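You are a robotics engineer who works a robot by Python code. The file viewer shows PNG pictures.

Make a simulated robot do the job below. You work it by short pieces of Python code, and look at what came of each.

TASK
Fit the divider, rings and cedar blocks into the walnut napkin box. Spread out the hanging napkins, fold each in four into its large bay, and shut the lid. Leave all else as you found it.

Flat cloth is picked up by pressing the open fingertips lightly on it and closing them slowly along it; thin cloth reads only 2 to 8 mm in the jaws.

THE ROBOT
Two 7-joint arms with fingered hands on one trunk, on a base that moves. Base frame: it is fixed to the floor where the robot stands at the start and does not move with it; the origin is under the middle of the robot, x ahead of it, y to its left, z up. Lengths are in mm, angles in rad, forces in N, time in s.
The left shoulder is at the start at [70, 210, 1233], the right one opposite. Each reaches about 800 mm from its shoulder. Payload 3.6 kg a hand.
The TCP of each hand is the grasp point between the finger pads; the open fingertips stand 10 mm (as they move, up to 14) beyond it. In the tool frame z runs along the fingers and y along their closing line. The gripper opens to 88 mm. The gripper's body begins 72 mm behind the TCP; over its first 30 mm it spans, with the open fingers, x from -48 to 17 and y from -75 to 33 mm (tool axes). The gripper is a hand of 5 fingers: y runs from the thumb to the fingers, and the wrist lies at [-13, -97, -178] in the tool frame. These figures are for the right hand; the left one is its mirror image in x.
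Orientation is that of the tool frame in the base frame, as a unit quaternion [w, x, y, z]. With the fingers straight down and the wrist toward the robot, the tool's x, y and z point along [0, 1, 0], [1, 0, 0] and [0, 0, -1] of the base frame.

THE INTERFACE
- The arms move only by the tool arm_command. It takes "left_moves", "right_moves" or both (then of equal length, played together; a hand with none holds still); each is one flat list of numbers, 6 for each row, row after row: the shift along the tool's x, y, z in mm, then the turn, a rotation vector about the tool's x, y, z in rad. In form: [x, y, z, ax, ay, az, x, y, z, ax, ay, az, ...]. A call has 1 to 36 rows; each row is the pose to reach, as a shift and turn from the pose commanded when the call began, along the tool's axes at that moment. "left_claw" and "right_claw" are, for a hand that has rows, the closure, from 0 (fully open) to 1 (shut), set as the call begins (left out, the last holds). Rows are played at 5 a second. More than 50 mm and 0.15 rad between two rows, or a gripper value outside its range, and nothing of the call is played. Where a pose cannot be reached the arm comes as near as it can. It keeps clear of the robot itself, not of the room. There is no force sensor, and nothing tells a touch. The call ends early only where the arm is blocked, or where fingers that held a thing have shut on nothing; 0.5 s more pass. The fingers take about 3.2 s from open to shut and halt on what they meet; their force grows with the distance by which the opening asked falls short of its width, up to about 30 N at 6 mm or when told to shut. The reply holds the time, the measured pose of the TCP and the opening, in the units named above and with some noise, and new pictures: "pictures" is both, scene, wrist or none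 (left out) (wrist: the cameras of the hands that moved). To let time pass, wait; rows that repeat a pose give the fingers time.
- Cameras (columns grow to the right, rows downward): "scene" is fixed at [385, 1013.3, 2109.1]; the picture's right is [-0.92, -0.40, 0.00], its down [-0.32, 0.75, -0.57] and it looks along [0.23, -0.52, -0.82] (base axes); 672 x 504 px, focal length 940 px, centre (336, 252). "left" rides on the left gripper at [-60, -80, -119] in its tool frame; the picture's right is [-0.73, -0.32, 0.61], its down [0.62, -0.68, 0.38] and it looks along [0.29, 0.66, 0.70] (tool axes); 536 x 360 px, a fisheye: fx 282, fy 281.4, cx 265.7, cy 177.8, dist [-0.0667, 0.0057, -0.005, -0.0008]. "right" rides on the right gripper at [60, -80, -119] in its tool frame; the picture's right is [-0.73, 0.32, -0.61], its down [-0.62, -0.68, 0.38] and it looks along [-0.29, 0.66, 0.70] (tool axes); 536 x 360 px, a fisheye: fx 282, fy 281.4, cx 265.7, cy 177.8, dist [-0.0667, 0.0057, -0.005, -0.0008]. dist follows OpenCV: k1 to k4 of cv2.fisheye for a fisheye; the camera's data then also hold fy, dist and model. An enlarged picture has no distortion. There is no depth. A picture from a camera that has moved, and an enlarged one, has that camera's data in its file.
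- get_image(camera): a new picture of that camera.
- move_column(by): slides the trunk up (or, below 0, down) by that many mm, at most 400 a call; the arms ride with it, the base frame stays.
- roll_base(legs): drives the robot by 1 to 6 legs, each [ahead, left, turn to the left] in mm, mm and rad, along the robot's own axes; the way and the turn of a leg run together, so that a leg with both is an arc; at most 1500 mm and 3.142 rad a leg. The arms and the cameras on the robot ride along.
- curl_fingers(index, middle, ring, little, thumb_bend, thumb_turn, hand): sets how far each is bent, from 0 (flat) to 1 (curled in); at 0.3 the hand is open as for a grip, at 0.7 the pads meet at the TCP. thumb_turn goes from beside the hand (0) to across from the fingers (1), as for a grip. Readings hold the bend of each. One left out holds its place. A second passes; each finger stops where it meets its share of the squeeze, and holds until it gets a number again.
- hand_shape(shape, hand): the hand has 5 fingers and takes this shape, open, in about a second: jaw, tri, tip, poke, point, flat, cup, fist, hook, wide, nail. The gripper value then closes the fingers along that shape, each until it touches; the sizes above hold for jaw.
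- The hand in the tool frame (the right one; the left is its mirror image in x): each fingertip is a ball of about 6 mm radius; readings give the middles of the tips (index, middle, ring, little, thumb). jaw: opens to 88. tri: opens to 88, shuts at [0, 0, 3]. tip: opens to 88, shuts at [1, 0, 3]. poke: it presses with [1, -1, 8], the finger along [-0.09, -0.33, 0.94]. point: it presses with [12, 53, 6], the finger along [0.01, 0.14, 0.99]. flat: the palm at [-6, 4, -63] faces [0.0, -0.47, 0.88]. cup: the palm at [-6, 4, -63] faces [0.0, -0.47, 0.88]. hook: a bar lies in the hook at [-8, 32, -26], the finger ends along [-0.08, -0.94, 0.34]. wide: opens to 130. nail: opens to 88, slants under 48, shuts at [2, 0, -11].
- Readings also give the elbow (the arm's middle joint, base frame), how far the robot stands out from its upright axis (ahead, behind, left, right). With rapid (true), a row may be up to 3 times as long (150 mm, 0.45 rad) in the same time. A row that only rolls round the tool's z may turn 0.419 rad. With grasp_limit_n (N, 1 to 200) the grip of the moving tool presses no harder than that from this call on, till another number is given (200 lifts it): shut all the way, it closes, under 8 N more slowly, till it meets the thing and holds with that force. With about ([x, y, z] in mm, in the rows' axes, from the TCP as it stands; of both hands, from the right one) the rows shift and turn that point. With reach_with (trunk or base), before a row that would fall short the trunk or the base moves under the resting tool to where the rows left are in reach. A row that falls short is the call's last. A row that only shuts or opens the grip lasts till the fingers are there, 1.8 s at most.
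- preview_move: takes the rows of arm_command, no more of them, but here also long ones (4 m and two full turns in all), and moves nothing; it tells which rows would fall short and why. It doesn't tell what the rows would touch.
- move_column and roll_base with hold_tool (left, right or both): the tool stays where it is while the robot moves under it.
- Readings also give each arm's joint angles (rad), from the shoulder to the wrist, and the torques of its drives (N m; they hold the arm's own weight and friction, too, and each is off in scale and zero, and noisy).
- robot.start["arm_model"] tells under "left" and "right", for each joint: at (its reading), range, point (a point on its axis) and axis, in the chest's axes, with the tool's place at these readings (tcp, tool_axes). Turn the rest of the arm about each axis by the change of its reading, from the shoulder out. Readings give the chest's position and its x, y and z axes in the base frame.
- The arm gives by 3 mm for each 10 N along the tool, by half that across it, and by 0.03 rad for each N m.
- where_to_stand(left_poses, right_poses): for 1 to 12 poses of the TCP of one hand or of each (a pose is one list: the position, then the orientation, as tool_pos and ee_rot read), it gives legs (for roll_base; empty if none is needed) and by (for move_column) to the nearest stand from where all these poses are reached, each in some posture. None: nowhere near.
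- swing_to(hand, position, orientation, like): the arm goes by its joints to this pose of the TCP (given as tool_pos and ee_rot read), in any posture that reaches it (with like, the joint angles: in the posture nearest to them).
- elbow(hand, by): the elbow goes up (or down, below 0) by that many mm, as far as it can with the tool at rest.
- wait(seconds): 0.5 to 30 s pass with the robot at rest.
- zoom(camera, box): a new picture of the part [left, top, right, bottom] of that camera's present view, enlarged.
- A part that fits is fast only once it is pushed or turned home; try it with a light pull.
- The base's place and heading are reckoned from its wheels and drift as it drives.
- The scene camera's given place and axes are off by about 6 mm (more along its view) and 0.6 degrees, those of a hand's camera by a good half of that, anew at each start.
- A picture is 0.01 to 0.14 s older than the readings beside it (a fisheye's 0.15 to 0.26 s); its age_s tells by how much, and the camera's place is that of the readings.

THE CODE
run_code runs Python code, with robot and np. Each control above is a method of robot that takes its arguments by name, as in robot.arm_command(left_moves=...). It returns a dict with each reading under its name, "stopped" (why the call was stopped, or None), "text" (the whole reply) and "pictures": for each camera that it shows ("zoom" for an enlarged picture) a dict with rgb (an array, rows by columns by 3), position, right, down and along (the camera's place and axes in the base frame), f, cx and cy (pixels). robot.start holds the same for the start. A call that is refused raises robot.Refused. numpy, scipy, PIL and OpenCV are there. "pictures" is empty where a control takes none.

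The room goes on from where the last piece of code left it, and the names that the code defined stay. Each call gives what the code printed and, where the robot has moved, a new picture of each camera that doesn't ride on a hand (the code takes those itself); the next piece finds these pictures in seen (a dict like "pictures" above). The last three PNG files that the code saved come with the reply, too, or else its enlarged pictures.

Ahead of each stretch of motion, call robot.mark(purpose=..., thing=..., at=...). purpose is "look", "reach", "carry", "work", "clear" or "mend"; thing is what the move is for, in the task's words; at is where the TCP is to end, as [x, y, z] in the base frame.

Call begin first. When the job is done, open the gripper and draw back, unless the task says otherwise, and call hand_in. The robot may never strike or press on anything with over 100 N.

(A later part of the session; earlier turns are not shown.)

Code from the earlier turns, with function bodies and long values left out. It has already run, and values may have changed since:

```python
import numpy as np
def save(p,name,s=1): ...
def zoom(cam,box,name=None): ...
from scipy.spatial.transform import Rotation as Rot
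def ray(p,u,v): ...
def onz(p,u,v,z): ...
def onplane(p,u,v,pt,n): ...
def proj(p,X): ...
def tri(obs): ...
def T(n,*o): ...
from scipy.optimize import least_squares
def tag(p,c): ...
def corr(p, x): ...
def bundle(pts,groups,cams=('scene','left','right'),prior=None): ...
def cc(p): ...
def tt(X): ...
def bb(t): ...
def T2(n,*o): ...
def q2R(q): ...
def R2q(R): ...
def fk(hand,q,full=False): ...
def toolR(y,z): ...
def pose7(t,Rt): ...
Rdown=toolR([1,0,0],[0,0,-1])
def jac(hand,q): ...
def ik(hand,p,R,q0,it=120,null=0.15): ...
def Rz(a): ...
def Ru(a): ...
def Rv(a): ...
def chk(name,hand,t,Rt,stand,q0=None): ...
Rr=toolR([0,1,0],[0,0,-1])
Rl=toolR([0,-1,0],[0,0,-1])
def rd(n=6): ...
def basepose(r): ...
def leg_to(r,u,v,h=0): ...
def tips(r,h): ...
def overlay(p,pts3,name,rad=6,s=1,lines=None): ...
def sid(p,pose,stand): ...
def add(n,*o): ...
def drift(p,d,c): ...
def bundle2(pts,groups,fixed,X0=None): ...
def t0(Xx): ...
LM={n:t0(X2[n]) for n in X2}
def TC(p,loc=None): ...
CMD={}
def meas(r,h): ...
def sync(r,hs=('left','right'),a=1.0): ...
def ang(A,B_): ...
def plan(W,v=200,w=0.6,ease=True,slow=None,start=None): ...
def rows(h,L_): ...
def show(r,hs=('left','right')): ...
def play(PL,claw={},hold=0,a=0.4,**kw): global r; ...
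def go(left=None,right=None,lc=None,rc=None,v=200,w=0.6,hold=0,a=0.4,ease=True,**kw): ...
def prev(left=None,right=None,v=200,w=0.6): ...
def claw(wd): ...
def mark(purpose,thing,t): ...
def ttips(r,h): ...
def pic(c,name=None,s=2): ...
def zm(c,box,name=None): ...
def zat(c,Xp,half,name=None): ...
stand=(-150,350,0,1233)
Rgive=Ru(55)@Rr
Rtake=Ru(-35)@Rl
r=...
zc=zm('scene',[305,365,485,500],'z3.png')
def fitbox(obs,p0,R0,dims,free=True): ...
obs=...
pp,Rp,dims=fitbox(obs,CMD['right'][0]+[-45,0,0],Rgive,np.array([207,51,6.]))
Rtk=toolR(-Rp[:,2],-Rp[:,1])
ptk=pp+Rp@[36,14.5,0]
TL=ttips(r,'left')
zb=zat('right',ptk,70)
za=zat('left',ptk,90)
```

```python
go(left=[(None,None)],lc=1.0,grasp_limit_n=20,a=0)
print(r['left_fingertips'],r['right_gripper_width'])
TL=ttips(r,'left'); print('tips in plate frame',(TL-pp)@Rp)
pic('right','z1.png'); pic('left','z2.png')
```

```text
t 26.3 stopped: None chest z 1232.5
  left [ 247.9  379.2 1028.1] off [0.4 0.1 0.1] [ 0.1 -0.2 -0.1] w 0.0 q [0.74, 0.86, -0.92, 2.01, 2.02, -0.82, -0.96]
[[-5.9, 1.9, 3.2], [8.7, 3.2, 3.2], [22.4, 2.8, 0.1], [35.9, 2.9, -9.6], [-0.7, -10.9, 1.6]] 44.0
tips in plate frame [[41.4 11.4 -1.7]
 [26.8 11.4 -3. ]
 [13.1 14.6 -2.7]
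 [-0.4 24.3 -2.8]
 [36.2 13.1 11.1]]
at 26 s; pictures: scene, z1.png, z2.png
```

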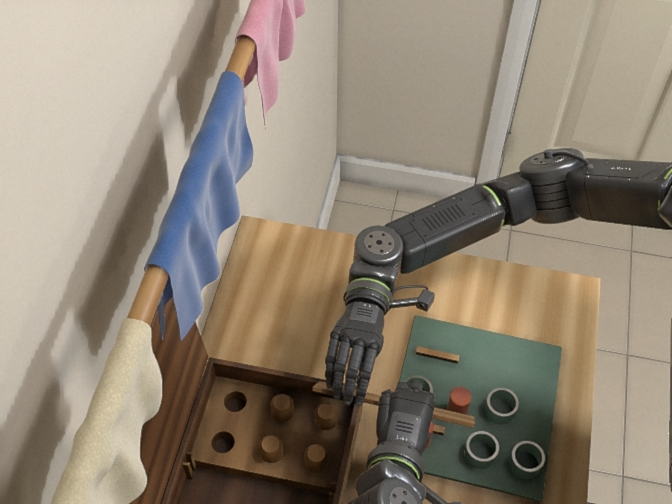

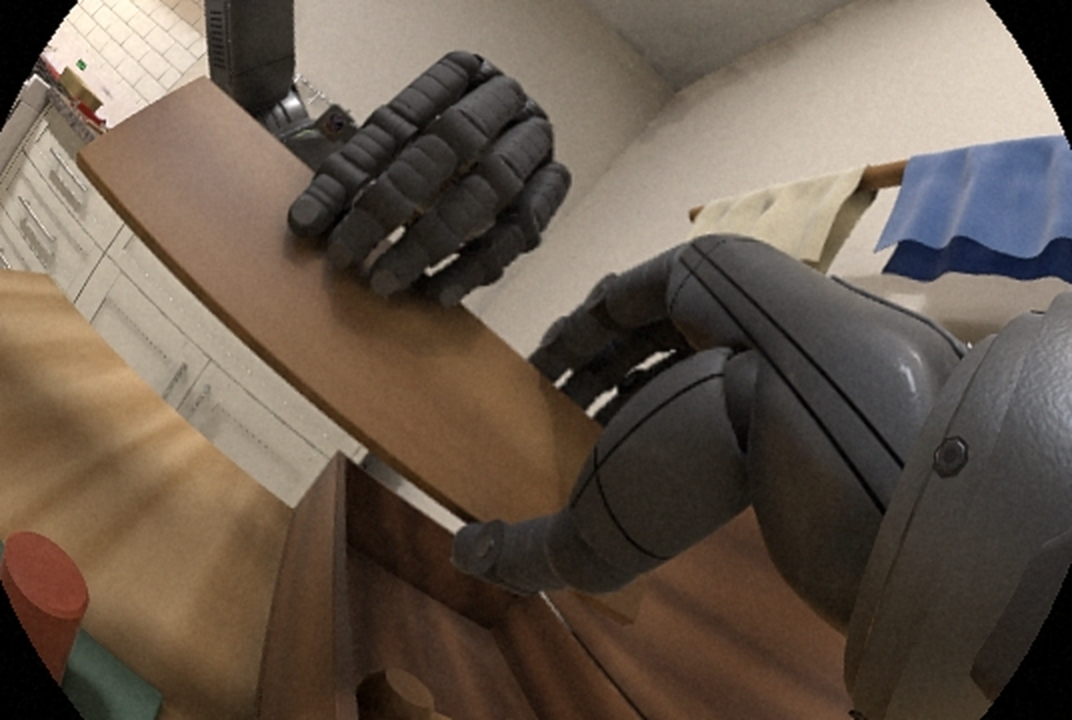

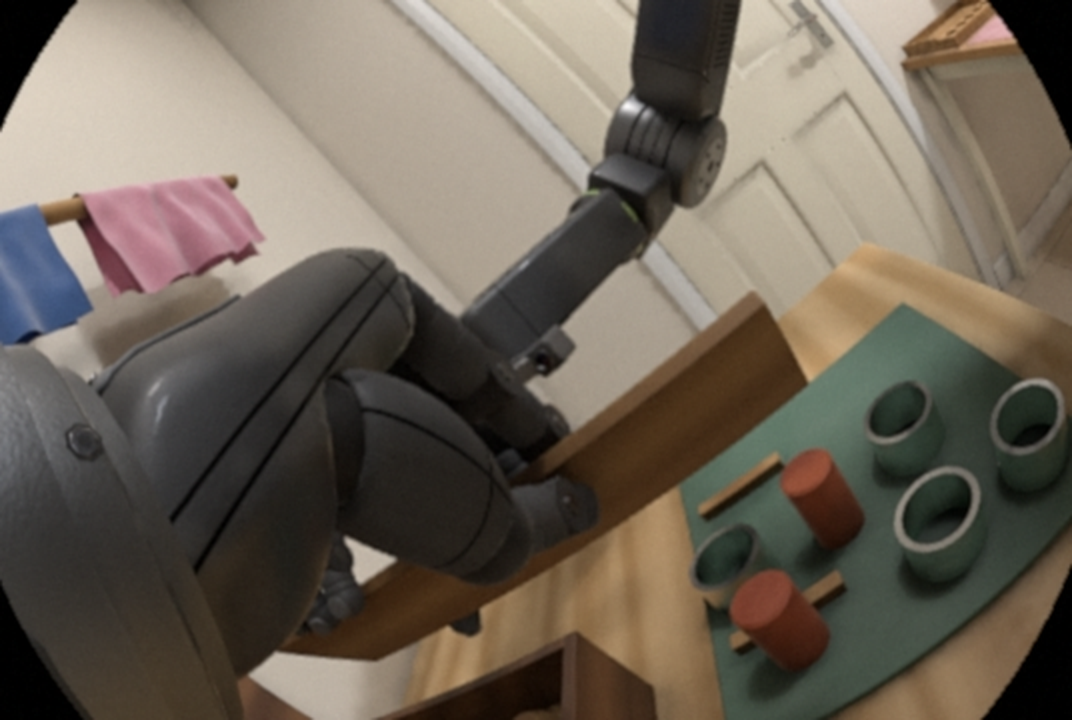

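```python
Rring=Rz(55)@Rdown
q=r['right_joint angles']
for n,t,R_ in [('hover1',[258,278,960],Rring),('ring1',[258,278,880],Rring),('ring2',[134,272,880],Rring),('ring2',[134,272,880],Rr),('ring3',[155,346,880],Rring),('ring4',[91,347,880],Rring),('ring4',[91,347,880],Rr),('ring4',[91,347,940],Rr),('peg3',[440,413,905],Rring),('hole2',[511,413,905],Rring),('hole2',[511,413,905],Rz(45)@Rdown)]:
    chk(n,'right',t,R_,stand,q0=[1.0,0.8,-1.4,2.0,1.3,-0.8,-0.3])
pr0=CMD['right'][0]
W={'right':[(pr0-Rgive[:,2]*45,Rgive),([258,268,985],Rring)],'left':[(None,None),([409,453,978],Rl)]}
PL=plan(W,v=[70,150],w=0.55)
PL={h:[CMD[h]]*3+PL[h] for h in PL}
g=robot.preview_move(**{h+'_moves':rows(h,PL[h][:36]) for h in PL}); print(len(PL['left']),g['text'])
```

```text
hover1        right  err   0.0 margin 0.28 q [1.21, 0.9, -1.52, 2.24, 0.98, -0.94, 0.47] elbow [268.0, -435.0, 1159.0]
ring1         right  err   0.0 margin 0.41 q [0.91, 0.85, -1.43, 2.1, 0.79, -0.87, 0.38] elbow [247.0, -424.0, 1099.0]
ring2         right  err   0.0 margin 0.03 q [0.65, 0.99, -1.44, 2.48, 0.4, -1.01, 0.61] elbow [189.0, -452.0, 1081.0]
ring2         right  err   0.0 margin 0.19 q [0.85, 0.98, -1.49, 2.33, 1.08, -0.84, -0.28] elbow [215.0, -452.0, 1106.0]
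ring3         right  err   0.0 margin 0.17 q [0.9, 0.68, -1.65, 2.34, 0.4, -1.11, 0.82] elbow [269.0, -383.0, 1072.0]
ring4         right  err   0.0 margin 0.03 q [0.74, 0.66, -1.67, 2.48, 0.2, -1.28, 0.87] elbow [241.0, -378.0, 1039.0]
ring4         right  err   0.0 margin 0.14 q [0.9, 0.72, -1.66, 2.37, 0.76, -0.94, 0.13] elbow [263.0, -392.0, 1075.0]
ring4         right  err   0.0 margin 0.02 q [1.17, 0.7, -1.72, 2.49, 0.88, -0.96, 0.3] elbow [299.0, -389.0, 1129.0]
peg3          right  err   0.0 margin 0.58 q [1.18, 0.19, -1.42, 1.14, 1.21, -0.83, -0.02] elbow [353.0, -242.0, 1121.0]
hole2         right  err   0.0 margin 0.25 q [1.23, -0.15, -1.2, 0.37, 1.43, -0.85, -0.62] elbow [354.0, -138.0, 1145.0]
hole2         right  err   0.0 margin 0.34 q [1.21, -0.06, -1.3, 0.6, 1.25, -0.8, -0.2] elbow [356.0, -165.0, 1134.0]
23 every row is in reach
left fingertips at the last pose, as now bent (base frame): [[627.0, 595.0, 975.0], [642.0, 597.0, 976.0], [655.0, 600.0, 978.0], [668.0, 603.0, 988.0], [629.0, 609.0, 976.0]]
right fingertips at the last pose, as now bent (base frame): [[530.0, 415.0, 982.0], [544.0, 410.0, 982.0], [556.0, 404.0, 985.0], [566.0, 397.0, 995.0], [511.0, 359.0, 983.0]]
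at 26 s; pictures: scene
```

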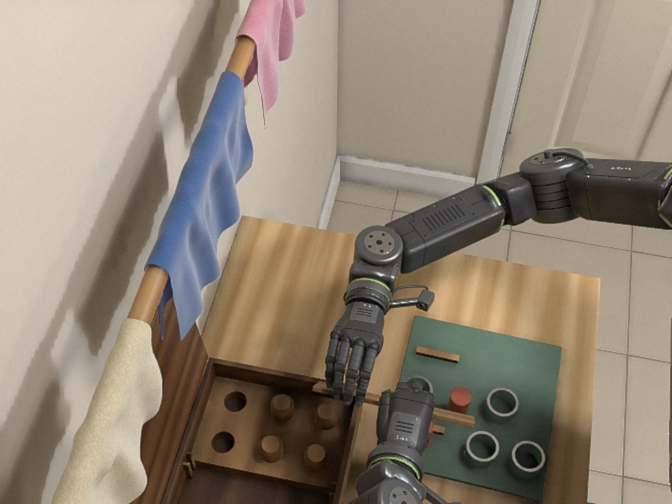

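```python
mark('carry','divider',[409,453,978])
play(PL,{'right':claw(76)})
print(r['left_fingertips'])
pl=pic('left','z1.png'); pr=pic('right','z2.png')
zs=zm('scene',[170,395,346,504],'z3.png')
```

```text
t 32.6 stopped: None chest z 1232.8
  right [258.2 266.9 984.9] off [ 0.2 -1.1 -0.1] [ 0.  -0.  -0.3] w 77.0 q [1.24, 0.94, -1.46, 2.26, 1.07, -0.97, 0.42]
  left [409.4 452.3 978. ] off [ 0.4 -0.7 -0. ] [ 0.   0.1 -0. ] w 0.0 q [1.23, 0.58, -1.24, 1.29, 1.79, -1.24, -1.0]
[[-5.5, 4.5, 4.4], [9.5, 3.7, 3.5], [23.1, 2.0, -0.5], [35.5, 1.4, -10.3], [-0.9, -9.1, 2.9]]
at 33 s; pictures: scene, z1.png, z2.png, z3.png
```

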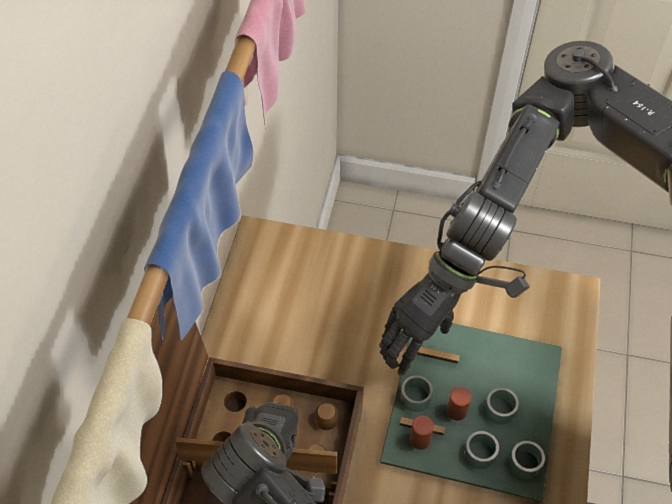

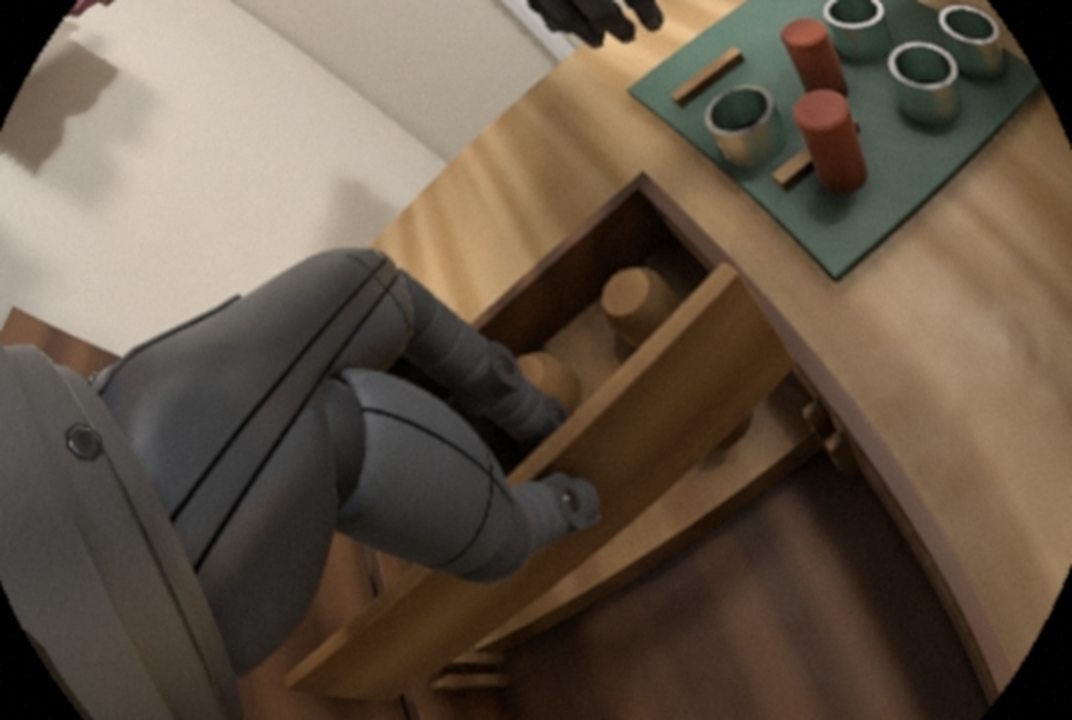

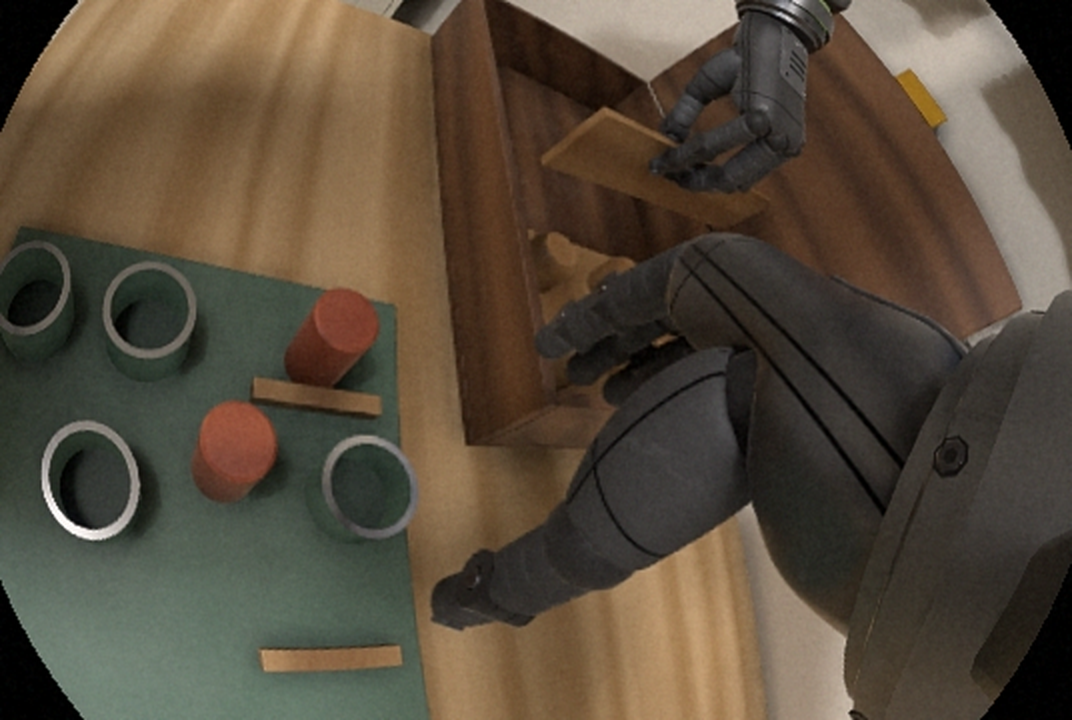

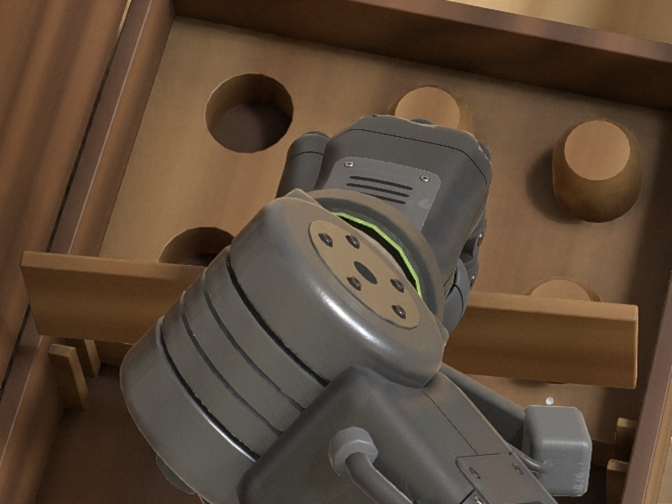

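```python
za=zm('left',[340,120,450,245],'z1.png')
zb=zm('left',[135,290,265,360],'z2.png')
zc=zm('right',[260,35,395,130],'z3.png')
```

```text
at 33 s; pictures: z1.png, z2.png, z3.png
```

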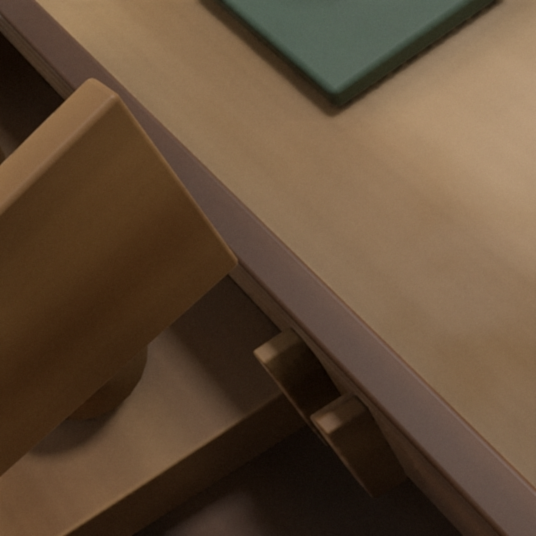

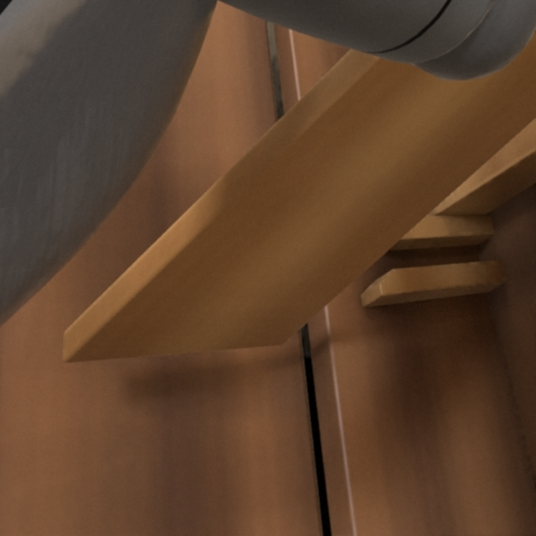

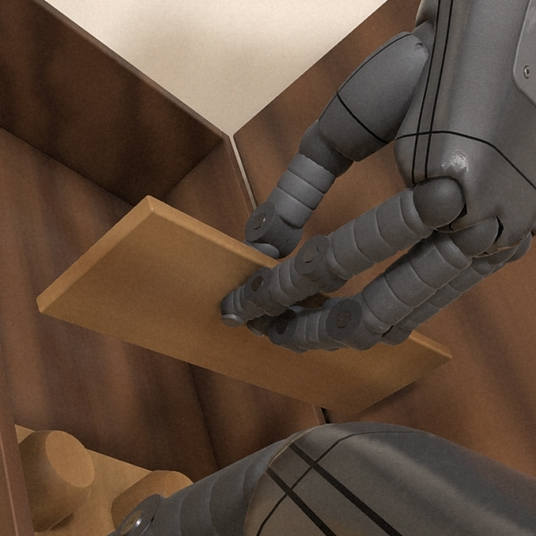

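```python
obs=[(zs,24,251,(1,1,-1)),(zs,22,267,(1,-1,-1)),(zs,37,333,(1,-1,1)),(zs,638,306,(-1,1,-1)),(zs,638,322,(-1,-1,-1)),(zs,636,387,(-1,-1,1)),
(za,91,77,(-1,1,-1)),(za,118,95,(-1,-1,-1)),(za,239,262,(-1,-1,1)),(zb,63,333,(1,1,-1)),(zb,63,362,(1,-1,-1)),(zb,285,345,(1,-1,1)),
(zc,148,195,(-1,-1,-1)),(zc,152,211,(-1,1,-1)),(zc,40,312,(-1,1,1)),(zc,37,298,(-1,-1,1)),(zc,453,358,(1,1,-1))]
for sub in [obs,obs[:6]+obs[12:],obs[6:12]]:
    pp_,Rp_,dims=fitbox(sub,np.array([445,457,963.]),Rl,np.array([208,5.5,51.]),free=sub is obs)
    print(pp_,dims,np.degrees(Rot.from_matrix(Rp_@Rl.T).as_rotvec()))
    if sub is obs: pp,Rp=pp_,Rp_
print('near cleats (left cam)',[onz(za,u,v,906.5) for u,v in [(254,351),(266,364),(291,329),(311,417),(325,433),(350,393),(364,409)]])
print('near wall',[onz(za,u,v,919) for u,v in [(239,262),(480,506),(535,489),(300,262)]])
print('far cleat',[onz(zb,u,v,906.5) for u,v in [(362,294),(363,307),(381,298)]], onz(zb,505,283,855))
print('mat FL',onz(za,338,97,855),LM['matFL'])
```

```text
res mm [-0.9, 2.7, -1.3, 2.1, -0.2, 3.3, 0.9, 0.9, 0.5, 0.4, 0.4, 1.4, 0.1, -0.1, 0.0, -0.1, -0.7, -0.3, 0.4, -1.7, 0.1, -1.5, -1.4, -1.8, 0.5, 0.5, 0.6, 0.1, 0.6, 0.1, 0.5, 0.3, 2.4, -0.5]
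[444.2 458.5 963.9] [207.5   5.3  51.5] [3.2 0.1 7.2]
res mm [-0.5, 1.1, -0.9, 0.8, 0.5, 0.9, 1.5, 0.7, 1.0, 0.5, 1.2, 0.5, 0.1, 0.2, 0.4, -0.1, 0.7, 0.4, 0.5, 0.4, 2.4, 2.0]
[444.  457.1 963.7] [208.    5.5  51. ] [2.2 0.3 6.7]
res mm [-0.2, -0.1, -0.1, 0.1, 0.4, -0.2, 0.7, -0.2, 0.3, 0.4, -1.1, -0.0]
[444.5 459.8 964.9] [208.    5.5  51. ] [3.5 1.  6.9]
near cleats (left cam) [array([347.1, 451.1, 906.5]), array([347. , 454.3, 906.5]), array([339.7, 451.6, 906.5]), array([347.4, 466.4, 906.5]), array([347.4, 469.9, 906.5]), array([339.9, 466.5, 906.5]), array([340. , 470. , 906.5])]
near wall [array([339.1, 441. , 919. ]), array([338.5, 493.3, 919. ]), array([331.6, 494.9, 919. ]), array([331.8, 447.6, 919. ])]
far cleat [array([551.4, 467. , 906.5]), array([551.8, 469.9, 906.5]), array([544.8, 470.4, 906.5])] [544.4 470.8 855. ]
mat FL [290.5 390.1 855. ] [291.2 385.3 854.9]
at 33 s; pictures: none, as the robot has not moved
```

```python
pp=np.array([444.1,457.0,964.0]); Rp=Rot.from_rotvec(np.radians([2.8,0.5,6.8])).as_matrix()@Rl
def held(h,pobj,Robj):
    p,R=CMD[h]; return (R.T@(pobj-p),R.T@Robj)
def hand_for(g,pobj,Robj):
    R=Robj@g[1].T; return (np.array(pobj,float)-R@g[0],R)
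G=held('left',pp,Rp)
go(left=[hand_for(G,[444.9,457.2,946],Rl)],v=40,w=0.2,a=0)
za=zm('left',[340,120,450,245],'z1.png')
zb=zm('left',[135,290,265,360],'z2.png')
zs=zm('scene',[170,395,346,504],'z3.png')
```

```text
t 34.2 stopped: None chest z 1232.8
  left [409.7 457.3 959.3] off [ 0.  -0.5 -0.5] [-0.2 -0.1  0.1] w 0.0 q [1.22, 0.57, -1.27, 1.2, 1.9, -1.25, -1.21]
at 34 s; pictures: scene, z1.png, z2.png, z3.png
```

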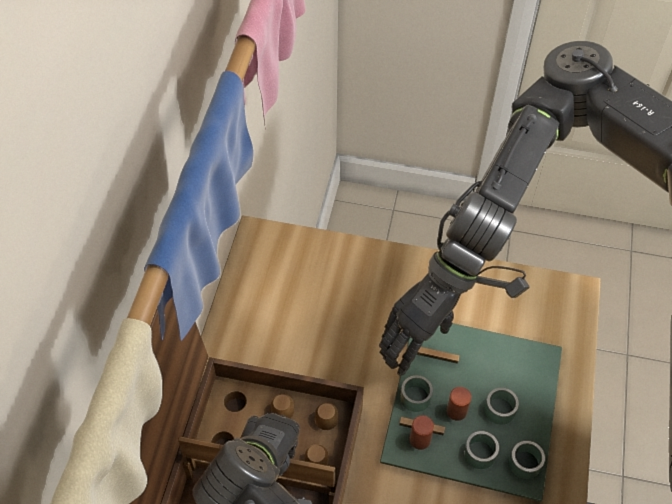

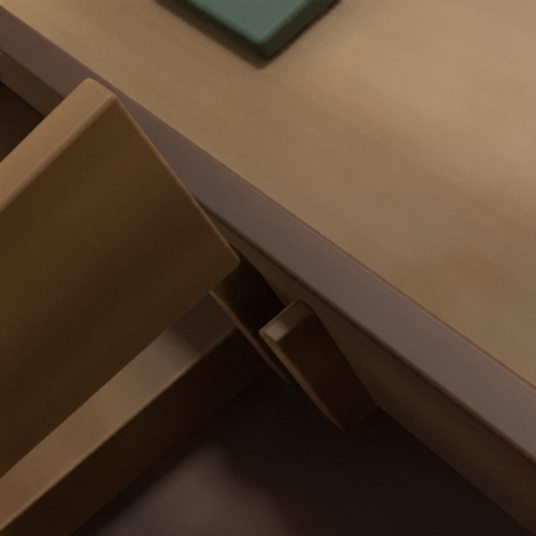

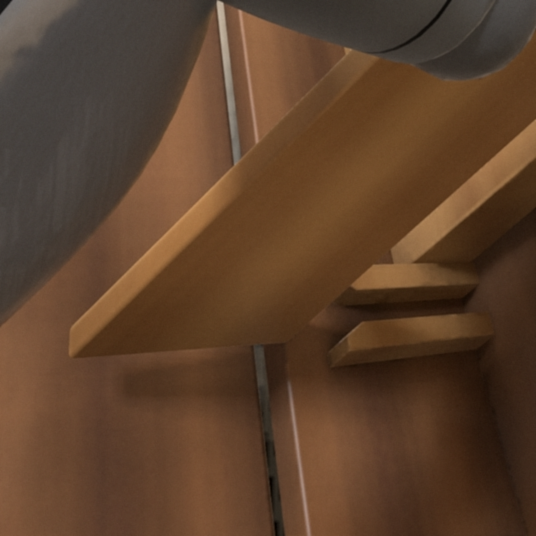

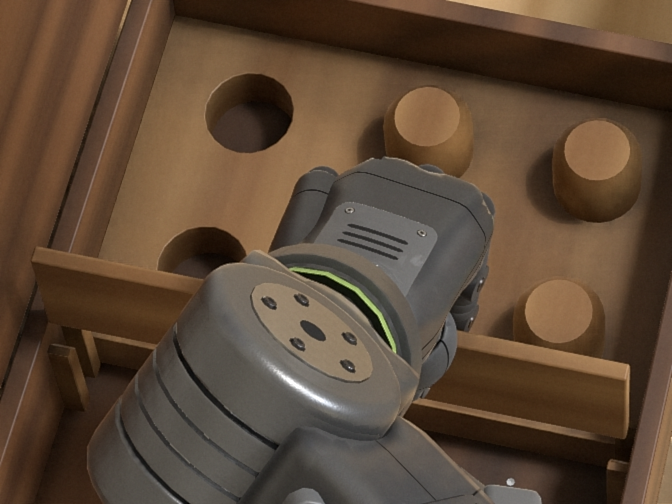

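```python
print('scene bottom far-left',onz(zs,48,322,920.5),'near-left',onz(zs,626,438,920.5))
print('scene top far',onz(zs,35,247,971.5),onz(zs,31,262,971.5),'near',onz(zs,630,365,971.5),onz(zs,629,380,971.5))
print('left cam near bottom',onz(za,240,262,921.5),'far bottom',onz(zb,286,343,921.5))
print('near cleat',[onz(za,u,v,906.5) for u,v in [(259,332),(274,349),(299,300),(313,314)]],'wall',onz(za,535,462,919),onz(za,240,235,919))
print('far cleat',[onz(zb,u,v,906.5) for u,v in [(329,352),(331,367),(348,351)]],'wall',onz(zb,290,385,919),onz(zb,309,530,919))
obs=[(za,90,78,(-1,1,-1)),(za,117,96,(-1,-1,-1)),(za,240,262,(-1,-1,1)),(zb,70,328,(1,1,-1)),(zb,69,358,(1,-1,-1)),(zb,286,343,(1,-1,1))]
a_,b_,_=fitbox(obs,np.array([445,457,946.]),Rl,np.array([207.5,5.5,51.]),free=False); print(a_,np.degrees(Rot.from_matrix(b_@Rl.T).as_rotvec()))
```

```text
scene bottom far-left [549.4 460.8 920.5] near-left [342.4 460.  920.5]
scene top far [549.1 455.2 971.5] [548.7 460.7 971.5] near [342.5 454.4 971.5] [341.8 459.6 971.5]
left cam near bottom [341.7 462.7 921.5] far bottom [546.6 464.2 921.5]
near cleat [array([346.8, 466.4, 906.5]), array([347.3, 470.2, 906.5]), array([338.8, 466.8, 906.5]), array([339.1, 470. , 906.5])] wall [338.3 507.9 919. ] [338.1 457.9 919. ]
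far cleat [array([550.1, 465.6, 906.5]), array([550.3, 468.7, 906.5]), array([543.6, 468.4, 906.5])] wall [550.3 471.2 919. ] [550.5 497.2 919. ]
res mm [-0.1, -0.1, -0.0, 0.1, 0.1, -0.0, 0.2, -0.1, 0.1, 0.2, -0.4, -0.0]
[445.3 459.4 945.4] [1.  0.  0.3]
at 34 s; pictures: none, as the robot has not moved
```

```python
p0,R0=CMD['left']
mark('carry','divider',p0+[-0.9,0,-66])
go(left=[(p0+[-0.9,0,-3],R0),(p0+[-0.9,0,-30],R0)],v=35,a=0)
za=zm('left',[340,120,450,245],'z1.png')
zb=zm('left',[135,290,265,360],'z2.png')
```

```text
t 35.8 stopped: None chest z 1232.9
  left [406.4 456.7 931. ] off [-2.4 -1.1  1.2] [-0.2 -0.4  0. ] w 0.0 q [1.17, 0.55, -1.27, 1.17, 1.88, -1.22, -1.26]
at 36 s; pictures: scene, z1.png, z2.png
```

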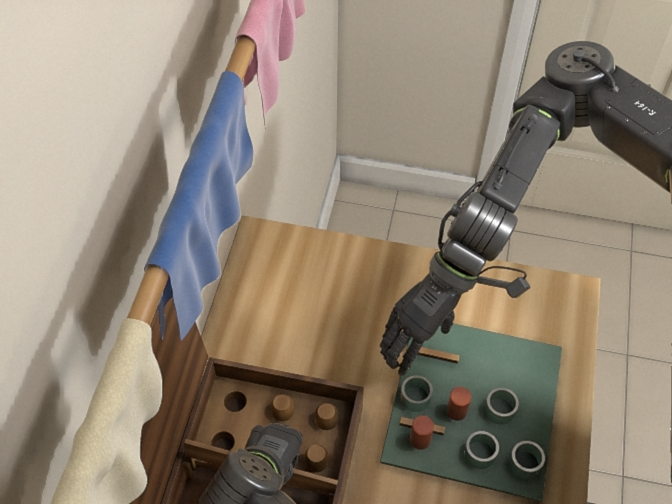

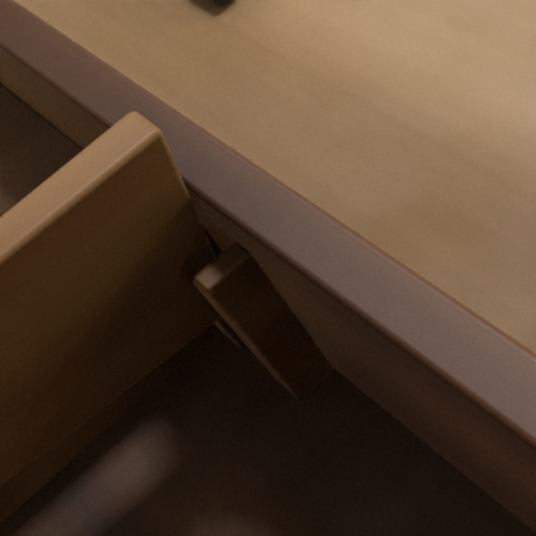

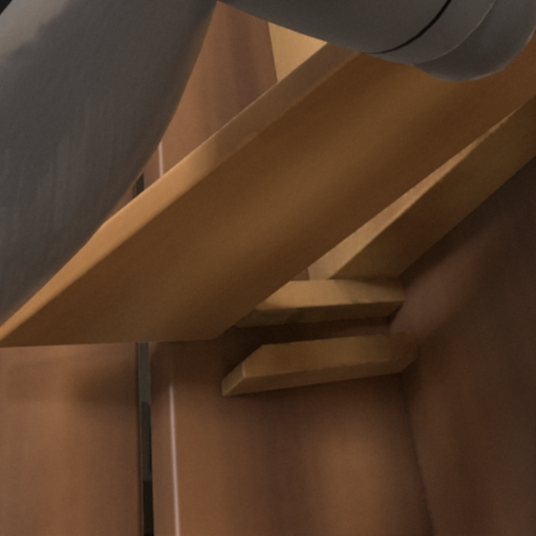

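```python
zs=zm('scene',[170,410,346,504],'z3.png')
zs1=zm('scene',[172,425,228,485],'z1.png')
zc=zm('right',[255,60,385,160],'z2.png')
print(r['left_fingertips'],r['left_joint torques'])
```

```text
[[-5.2, 2.5, 3.8], [9.7, 2.7, 3.5], [23.3, 0.3, 1.8], [35.5, 1.4, -10.3], [0.2, -10.4, 2.4]] [22.43, 0.72, 8.1, -0.44, -0.29, 1.3, -0.15]
at 36 s; pictures: z3.png, z1.png, z2.png
```

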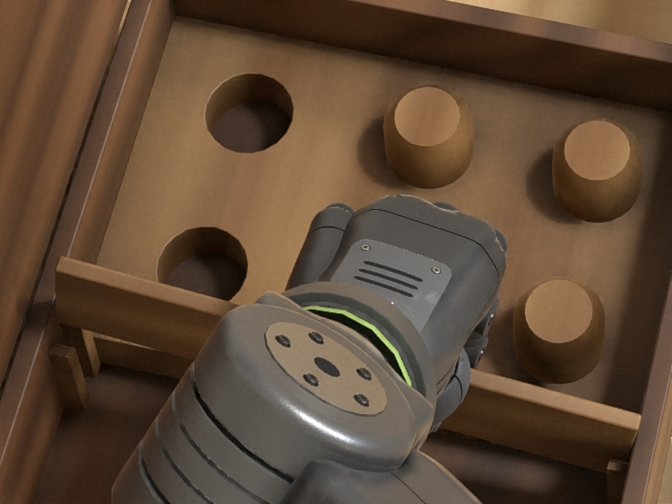

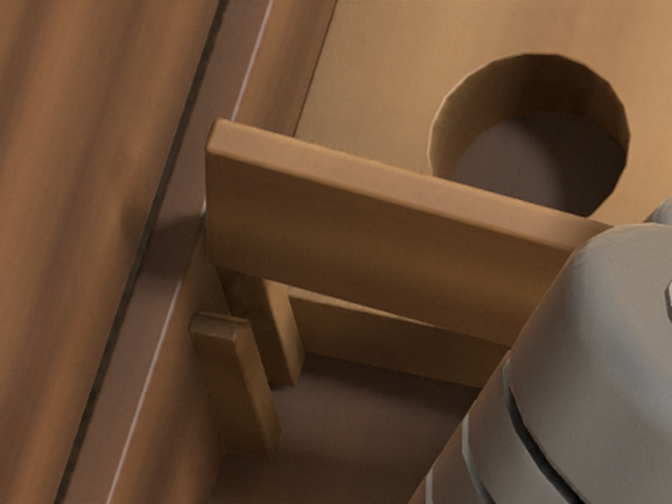

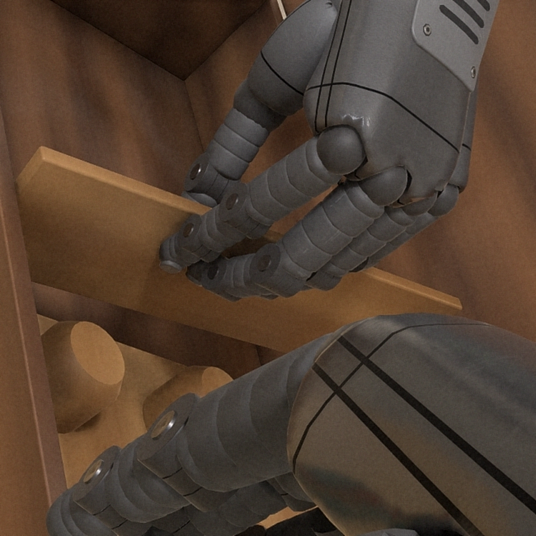

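```python
obs=[(zs1,217,118,(1,1,-1)),(zs1,206,150,(1,-1,-1)),(zs1,211,262,(1,-1,1)),(zs,640,416,(-1,1,-1)),(zs,638,431,(-1,-1,-1)),
(zc,42,146,(-1,-1,-1)),(zc,46,160,(-1,1,-1)),(zc,462,308,(1,1,-1)),(zc,459,298,(1,-1,-1))]
a_,b_,_=fitbox(obs,np.array([445,457,920.]),Rl,np.array([207.5,5.5,51.]),free=False); print(a_,np.degrees(Rot.from_matrix(b_@Rl.T).as_rotvec()))
for s in [(1,0,1),(1,0,-1),(-1,0,1),(-1,0,-1)]: print(s,a_+b_@(np.array(s)*[103.75,0,25.5]))
obs=[(za,133,111,(-1,1,-1)),(za,161,131,(-1,-1,-1)),(zb,218,338,(1,-1,1)),(zb,-8,347,(1,-1,-1))]
a2,b2,_=fitbox(obs,a_,b_,np.array([207.5,5.5,51.]),free=False); print(a2,np.degrees(Rot.from_matrix(b2@Rl.T).as_rotvec()))
print('far wall in scene',onz(zs1,272,0,919),onz(zs1,106,502,919))
```

```text
res mm [-0.7, 0.7, -0.7, 0.8, -0.1, -0.0, 1.4, 0.1, 0.8, 0.2, 0.0, 0.1, -0.4, -0.2, 1.2, 0.9, 0.5, 0.7]
[442.8 456.6 923.1] [-2.9 -6.7 -1.3]
(1, 0, 1) [548.8 453.1 910.1]
(1, 0, -1) [542.9 455.8 960.6]
(-1, 0, 1) [342.8 457.3 885.7]
(-1, 0, -1) [336.8 460.  936.2]
res mm [-0.0, -0.2, 0.0, 0.2, -0.0, 0.0, 0.0, -0.0]
[443.6 460.5 923.8] [-0.1 -4.8 -2.6]
far wall in scene [550.2 413.8 919. ] [550.8 501.1 919. ]
at 36 s; pictures: none, as the robot has not moved
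```

```python
pp=np.array([443.2,456.9,923.3]); Rp=Rot.from_rotvec(np.radians([-1.5,-5.7,-1.9])).as_matrix()@Rl
pm,Rm_=meas(r,'left'); G=(Rm_.T@(pp-pm),Rm_.T@Rp)
tgt=hand_for(G,[444.2,457.2,936.5],Rl); print(tgt[0],CMD['left'][0])
mark('mend','divider',tgt[0])
go(left=[tgt],v=25,w=0.15,a=0,lc=1.0,grasp_limit_n=30)
print(r['left_fingertips'],r['left_joint torques'])
za=zm('left',[340,120,450,245],'z1.png')
zb=zm('left',[125,280,265,360],'z2.png')
zs=zm('scene',[170,410,346,504],'z3.png')
```

```text
[408.4 455.5 947.8] [408.7 457.8 929.8]
t 37.9 stopped: None chest z 1233.2
  left [408.5 454.9 947.4] off [ 0.1 -0.6 -0.4] [-0.2  0.1 -0.2] w 0.0 q [1.24, 0.52, -1.34, 1.09, 1.96, -1.29, -1.2]
[[-5.2, 2.5, 3.8], [9.7, 2.7, 3.5], [23.3, 0.3, 1.8], [34.4, 1.3, -9.9], [0.2, -9.0, 2.5]] [22.96, 0.43, 7.69, 1.27, 0.55, 0.2, 0.06]
at 38 s; pictures: scene, z1.png, z2.png, z3.png
```

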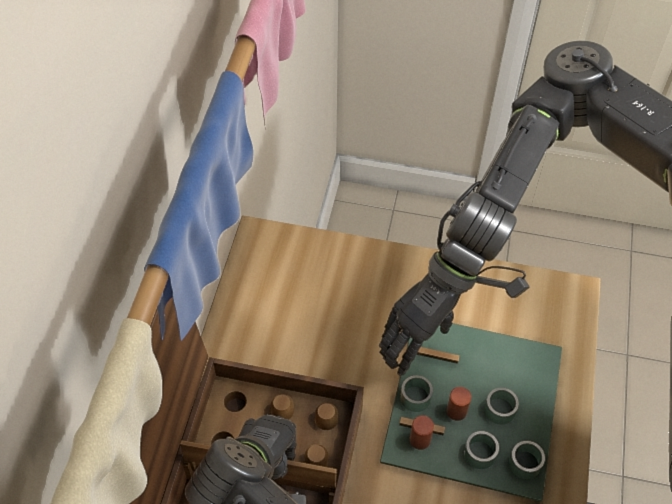

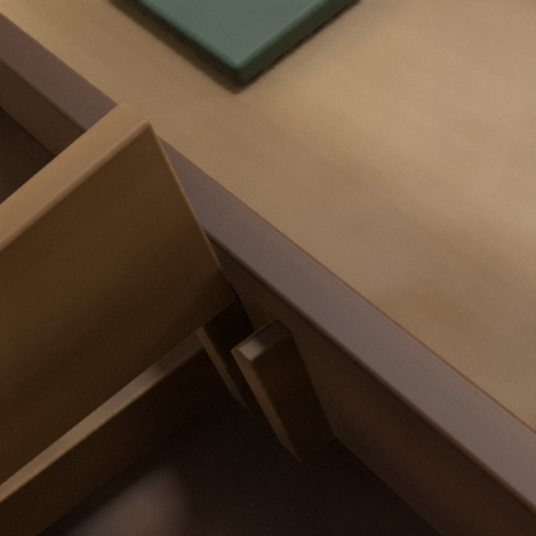

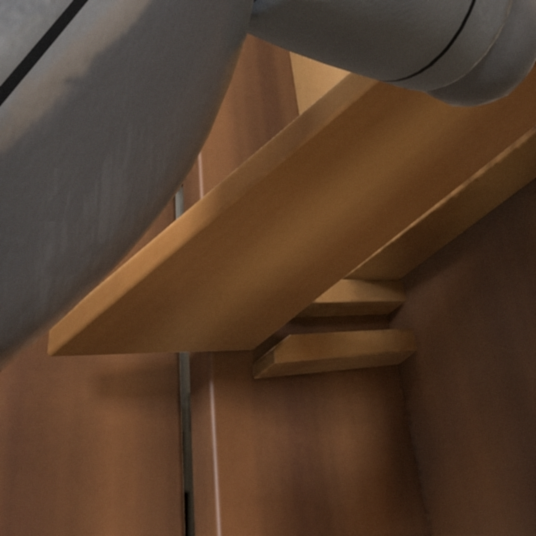

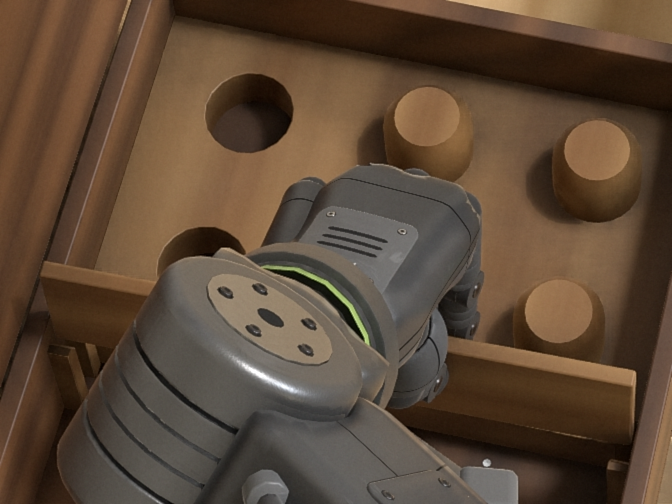

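```python
zc=zm('right',[255,50,385,150],'z2.png')
zs1=zm('scene',[172,425,228,485],'z1.png')
obs=[(za,122,102,(-1,1,-1)),(za,149,122,(-1,-1,-1)),(za,237,296,(-1,-1,1)),(zb,49,330,(1,1,-1)),(zb,48,355,(1,-1,-1)),(zb,254,350,(1,-1,1))]
a2,b2,_=fitbox(obs,np.array([445,457,936.]),Rl,np.array([207.5,5.5,51.]),free=False); print(a2,np.degrees(Rot.from_matrix(b2@Rl.T).as_rotvec()))
for s in [(1,0,1),(1,0,-1),(-1,0,1),(-1,0,-1)]: print(s,a2+b2@(np.array(s)*[103.75,0,25.5]))
print('near cleat',[onz(za,u,v,906.5) for u,v in [(232,348),(250,363),(275,319),(291,333)]],'wall',onz(za,535,512,919),onz(za,225,250,919))
print('far cleat',[onz(zb,u,v,906.5) for u,v in [(253,364),(254,379),(274,363)]],'wall',onz(zb,212,385,919),onz(zb,221,530,919))
obs=[(zs,45,261,(1,1,-1)),(zs,40,277,(1,-1,-1)),(zs,56,343,(1,-1,1)),(zs,636,370,(-1,1,-1)),(zs,635,386,(-1,-1,-1)),(zs,632,443,(-1,-1,1))]
for c_,u,v,s in obs: print(s,onz(c_,u,v,(a2+b2@(np.array(s)*[103.75,2.75,25.5]))[2]))
```

```text
res mm [-0.1, -0.2, -0.0, -0.1, 0.2, 0.1, 0.6, -0.6, 0.1, 0.8, -0.7, -0.1]
[443.9 458.8 934.8] [1.3 0.2 1. ]
(1, 0, 1) [547.6 461.2 908.9]
(1, 0, -1) [547.8 460.  959.9]
(-1, 0, 1) [340.1 457.6 909.7]
(-1, 0, -1) [340.3 456.5 960.7]
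near cleat [array([346.2, 465.2, 906.5]), array([346. , 468.9, 906.5]), array([338.2, 465.6, 906.5]), array([338.2, 469. , 906.5])] wall [337.6 509.3 919. ] [337.6 457.4 919. ]
far cleat [array([550.4, 465.9, 906.5]), array([550.5, 469.1, 906.5]), array([543.2, 468.9, 906.5])] wall [550.2 469.5 919. ] [549.8 495.9 919. ]
(1, 1, -1) [547.2 454.7 959.8]
(1, -1, -1) [547.1 460.7 959.9]
(1, -1, 1) [547.2 463.4 909. ]
(-1, 1, -1) [341.  451.3 960.6]
(-1, -1, -1) [340.2 456.9 960.8]
(-1, -1, 1) [340.8 457.3 909.8]
at 38 s; pictures: z2.png, z1.png
```

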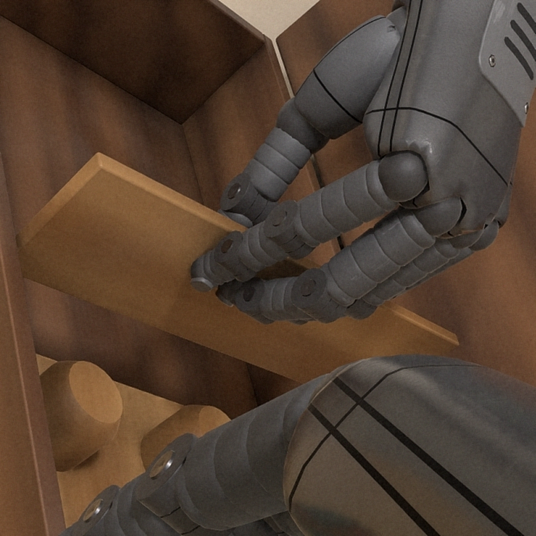

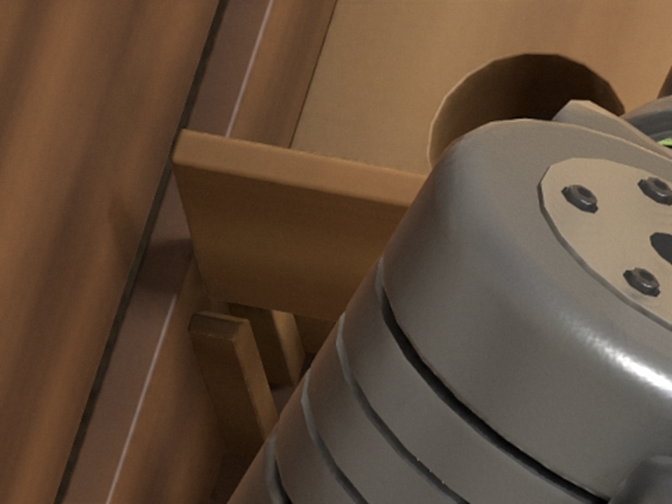

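```python
pp=np.array([444.0,457.2-0.6,934.8]); Rp=Rot.from_rotvec(np.radians([1.3,0.2,1.1])).as_matrix()@Rl
G=held('left',pp,Rp)
mark('carry','divider',[408,456,893])
go(left=[hand_for(G,[444.0,457.2,934],Rl),hand_for(G,[444.0,457.2,917],Rl)],v=18,w=0.1,a=0)
print(r['left_joint torques'])
za=zm('left',[340,120,450,245],'z1.png')
zb=zm('left',[125,280,265,360],'z2.png')
```

```text
t 40.2 stopped: None chest z 1233.2
  left [408.3 457.3 929.8] off [-0.   0.2 -0.1] [-0.   0.2  0. ] w 0.0 q [1.21, 0.5, -1.32, 1.04, 1.96, -1.29, -1.26]
[22.62, -0.2, 7.67, 1.03, 0.6, 0.12, 0.0]
at 40 s; pictures: scene, z1.png, z2.png
```

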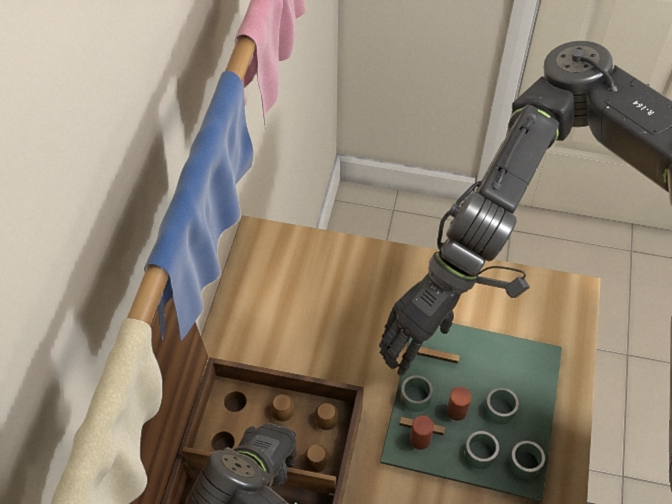

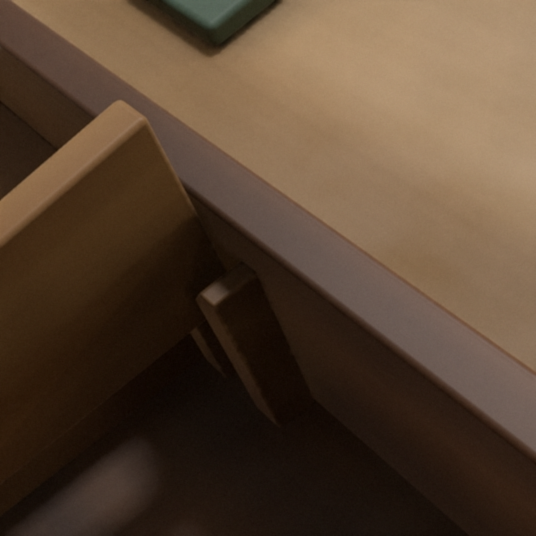

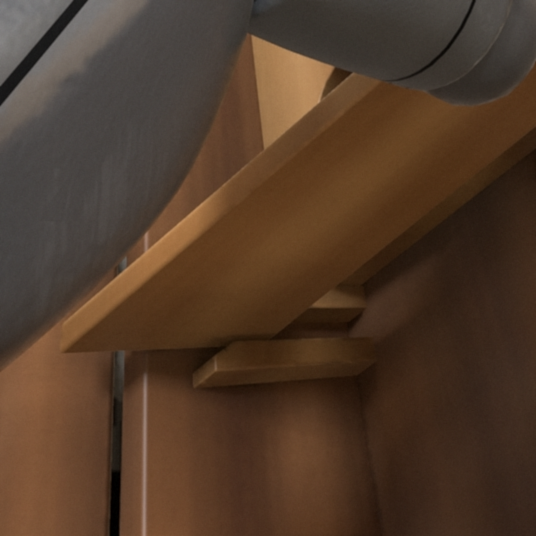

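```python
go(left=[hand_for(G,[444.0,457.2,879.5],Rl)],v=30,a=0)
print(r['left_joint torques'],r['left_fingertips'])
za=zm('left',[340,120,450,245],'z1.png')
zb=zm('left',[125,280,265,360],'z2.png')
zs=zm('scene',[170,410,346,504],'z3.png')
```

```text
t 42.1 stopped: None chest z 1233.0
  left [408.1 456.8 895.7] off [-0.2 -0.3  3.3] [-0.   0.1 -0.1] w 0.0 q [1.17, 0.47, -1.35, 0.97, 1.98, -1.25, -1.34]
[18.44, -1.06, 5.25, 1.16, 0.38, 0.19, 0.04] [[-5.2, 2.5, 3.8], [7.4, 3.0, 3.1], [23.2, 1.6, -1.8], [35.5, 0.9, -11.1], [-1.4, -8.9, 0.8]]
at 42 s; pictures: scene, z1.png, z2.png, z3.png
```

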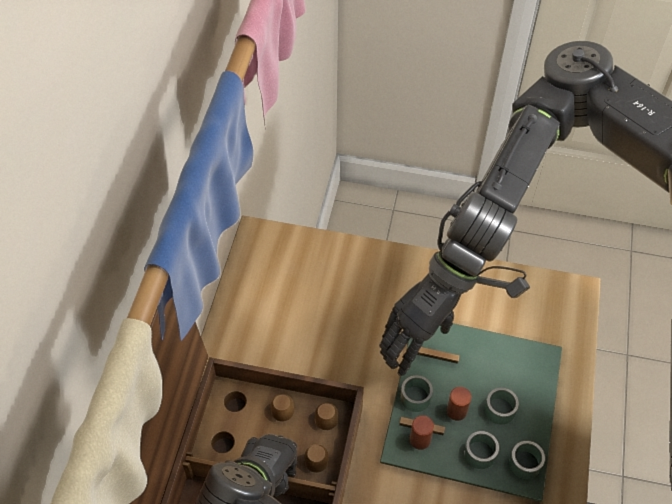

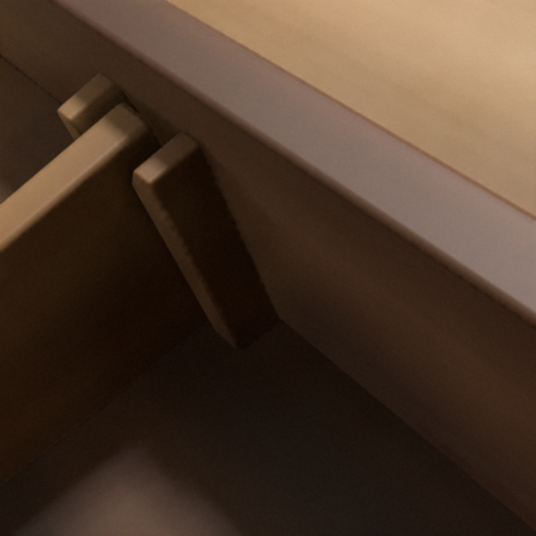

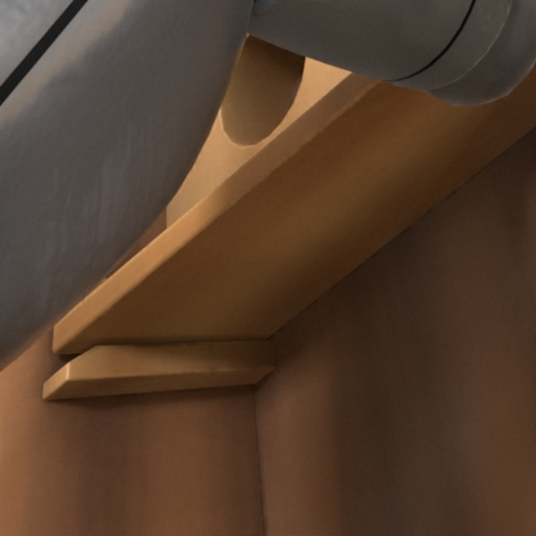

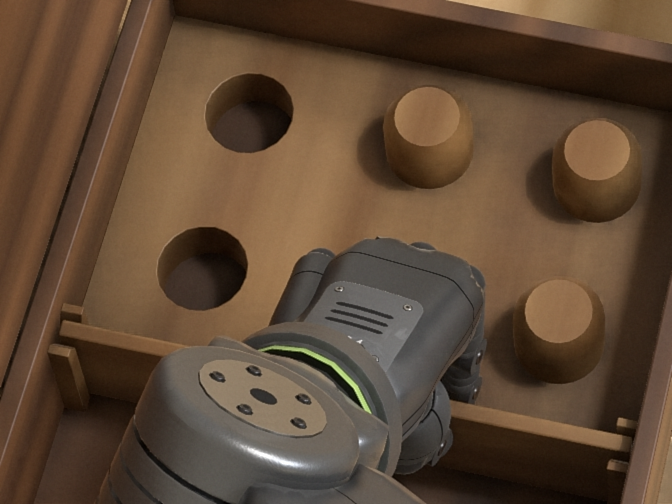

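```python
p0,R0=CMD['left']; Rpark=Rz(-25)@Rdown
chk('park','left',[290,590,1070],Rpark,stand,q0=r['left_joint angles'])
PL=plan({'left':[(p0+[0,0,60],R0),([360,530,1030],Rz(-60)@Rdown),([290,590,1070],Rpark)]},v=[90,160,160],w=0.55)
PL['left']=[(p0+[0,0,2],R0),(p0+[0,0,3],R0),(p0+[0,0,3],R0)]+[(p+[0,0,3*max(0,1-i/4)],R) for i,(p,R) in enumerate(PL['left'])]
mark('clear','divider',[290,590,1070])
play(PL,{'left':claw(16)})
mark('reach','ring',[258,278,880])
r=robot.hand_shape(shape='tri',hand='right'); print(r['right_fingertips'],r['right_gripper_width'],r['right_bend'])
pl=pic('left','z1.png'); pr=pic('right','z2.png'); zs=zm('scene',[170,345,380,504],'z3.png')
```

```text
park          left   err   0.0 margin 0.23 q [1.44, 1.38, -1.38, 2.28, 1.28, -1.06, 0.54] elbow [156.0, 503.0, 1229.0]
t 46.9 stopped: None chest z 1233.3
  left [ 290.   590.9 1069.5] off [-0.   0.9 -0.5] [ 0.1 -0.1 -0.2] w 18.7 q [1.49, 1.37, -1.43, 2.27, 1.28, -1.06, 0.54]
[[8.0, 49.6, 2.3], [-7.0, 50.2, 4.0], [-20.5, -6.1, -43.6], [-29.7, -7.4, -44.9], [0.1, -48.9, 1.6]] 83.2 [0.3, 0.3, 0.93, 0.92, 0.34, 0.98]
at 48 s; pictures: scene, z1.png, z2.png, z3.png
```

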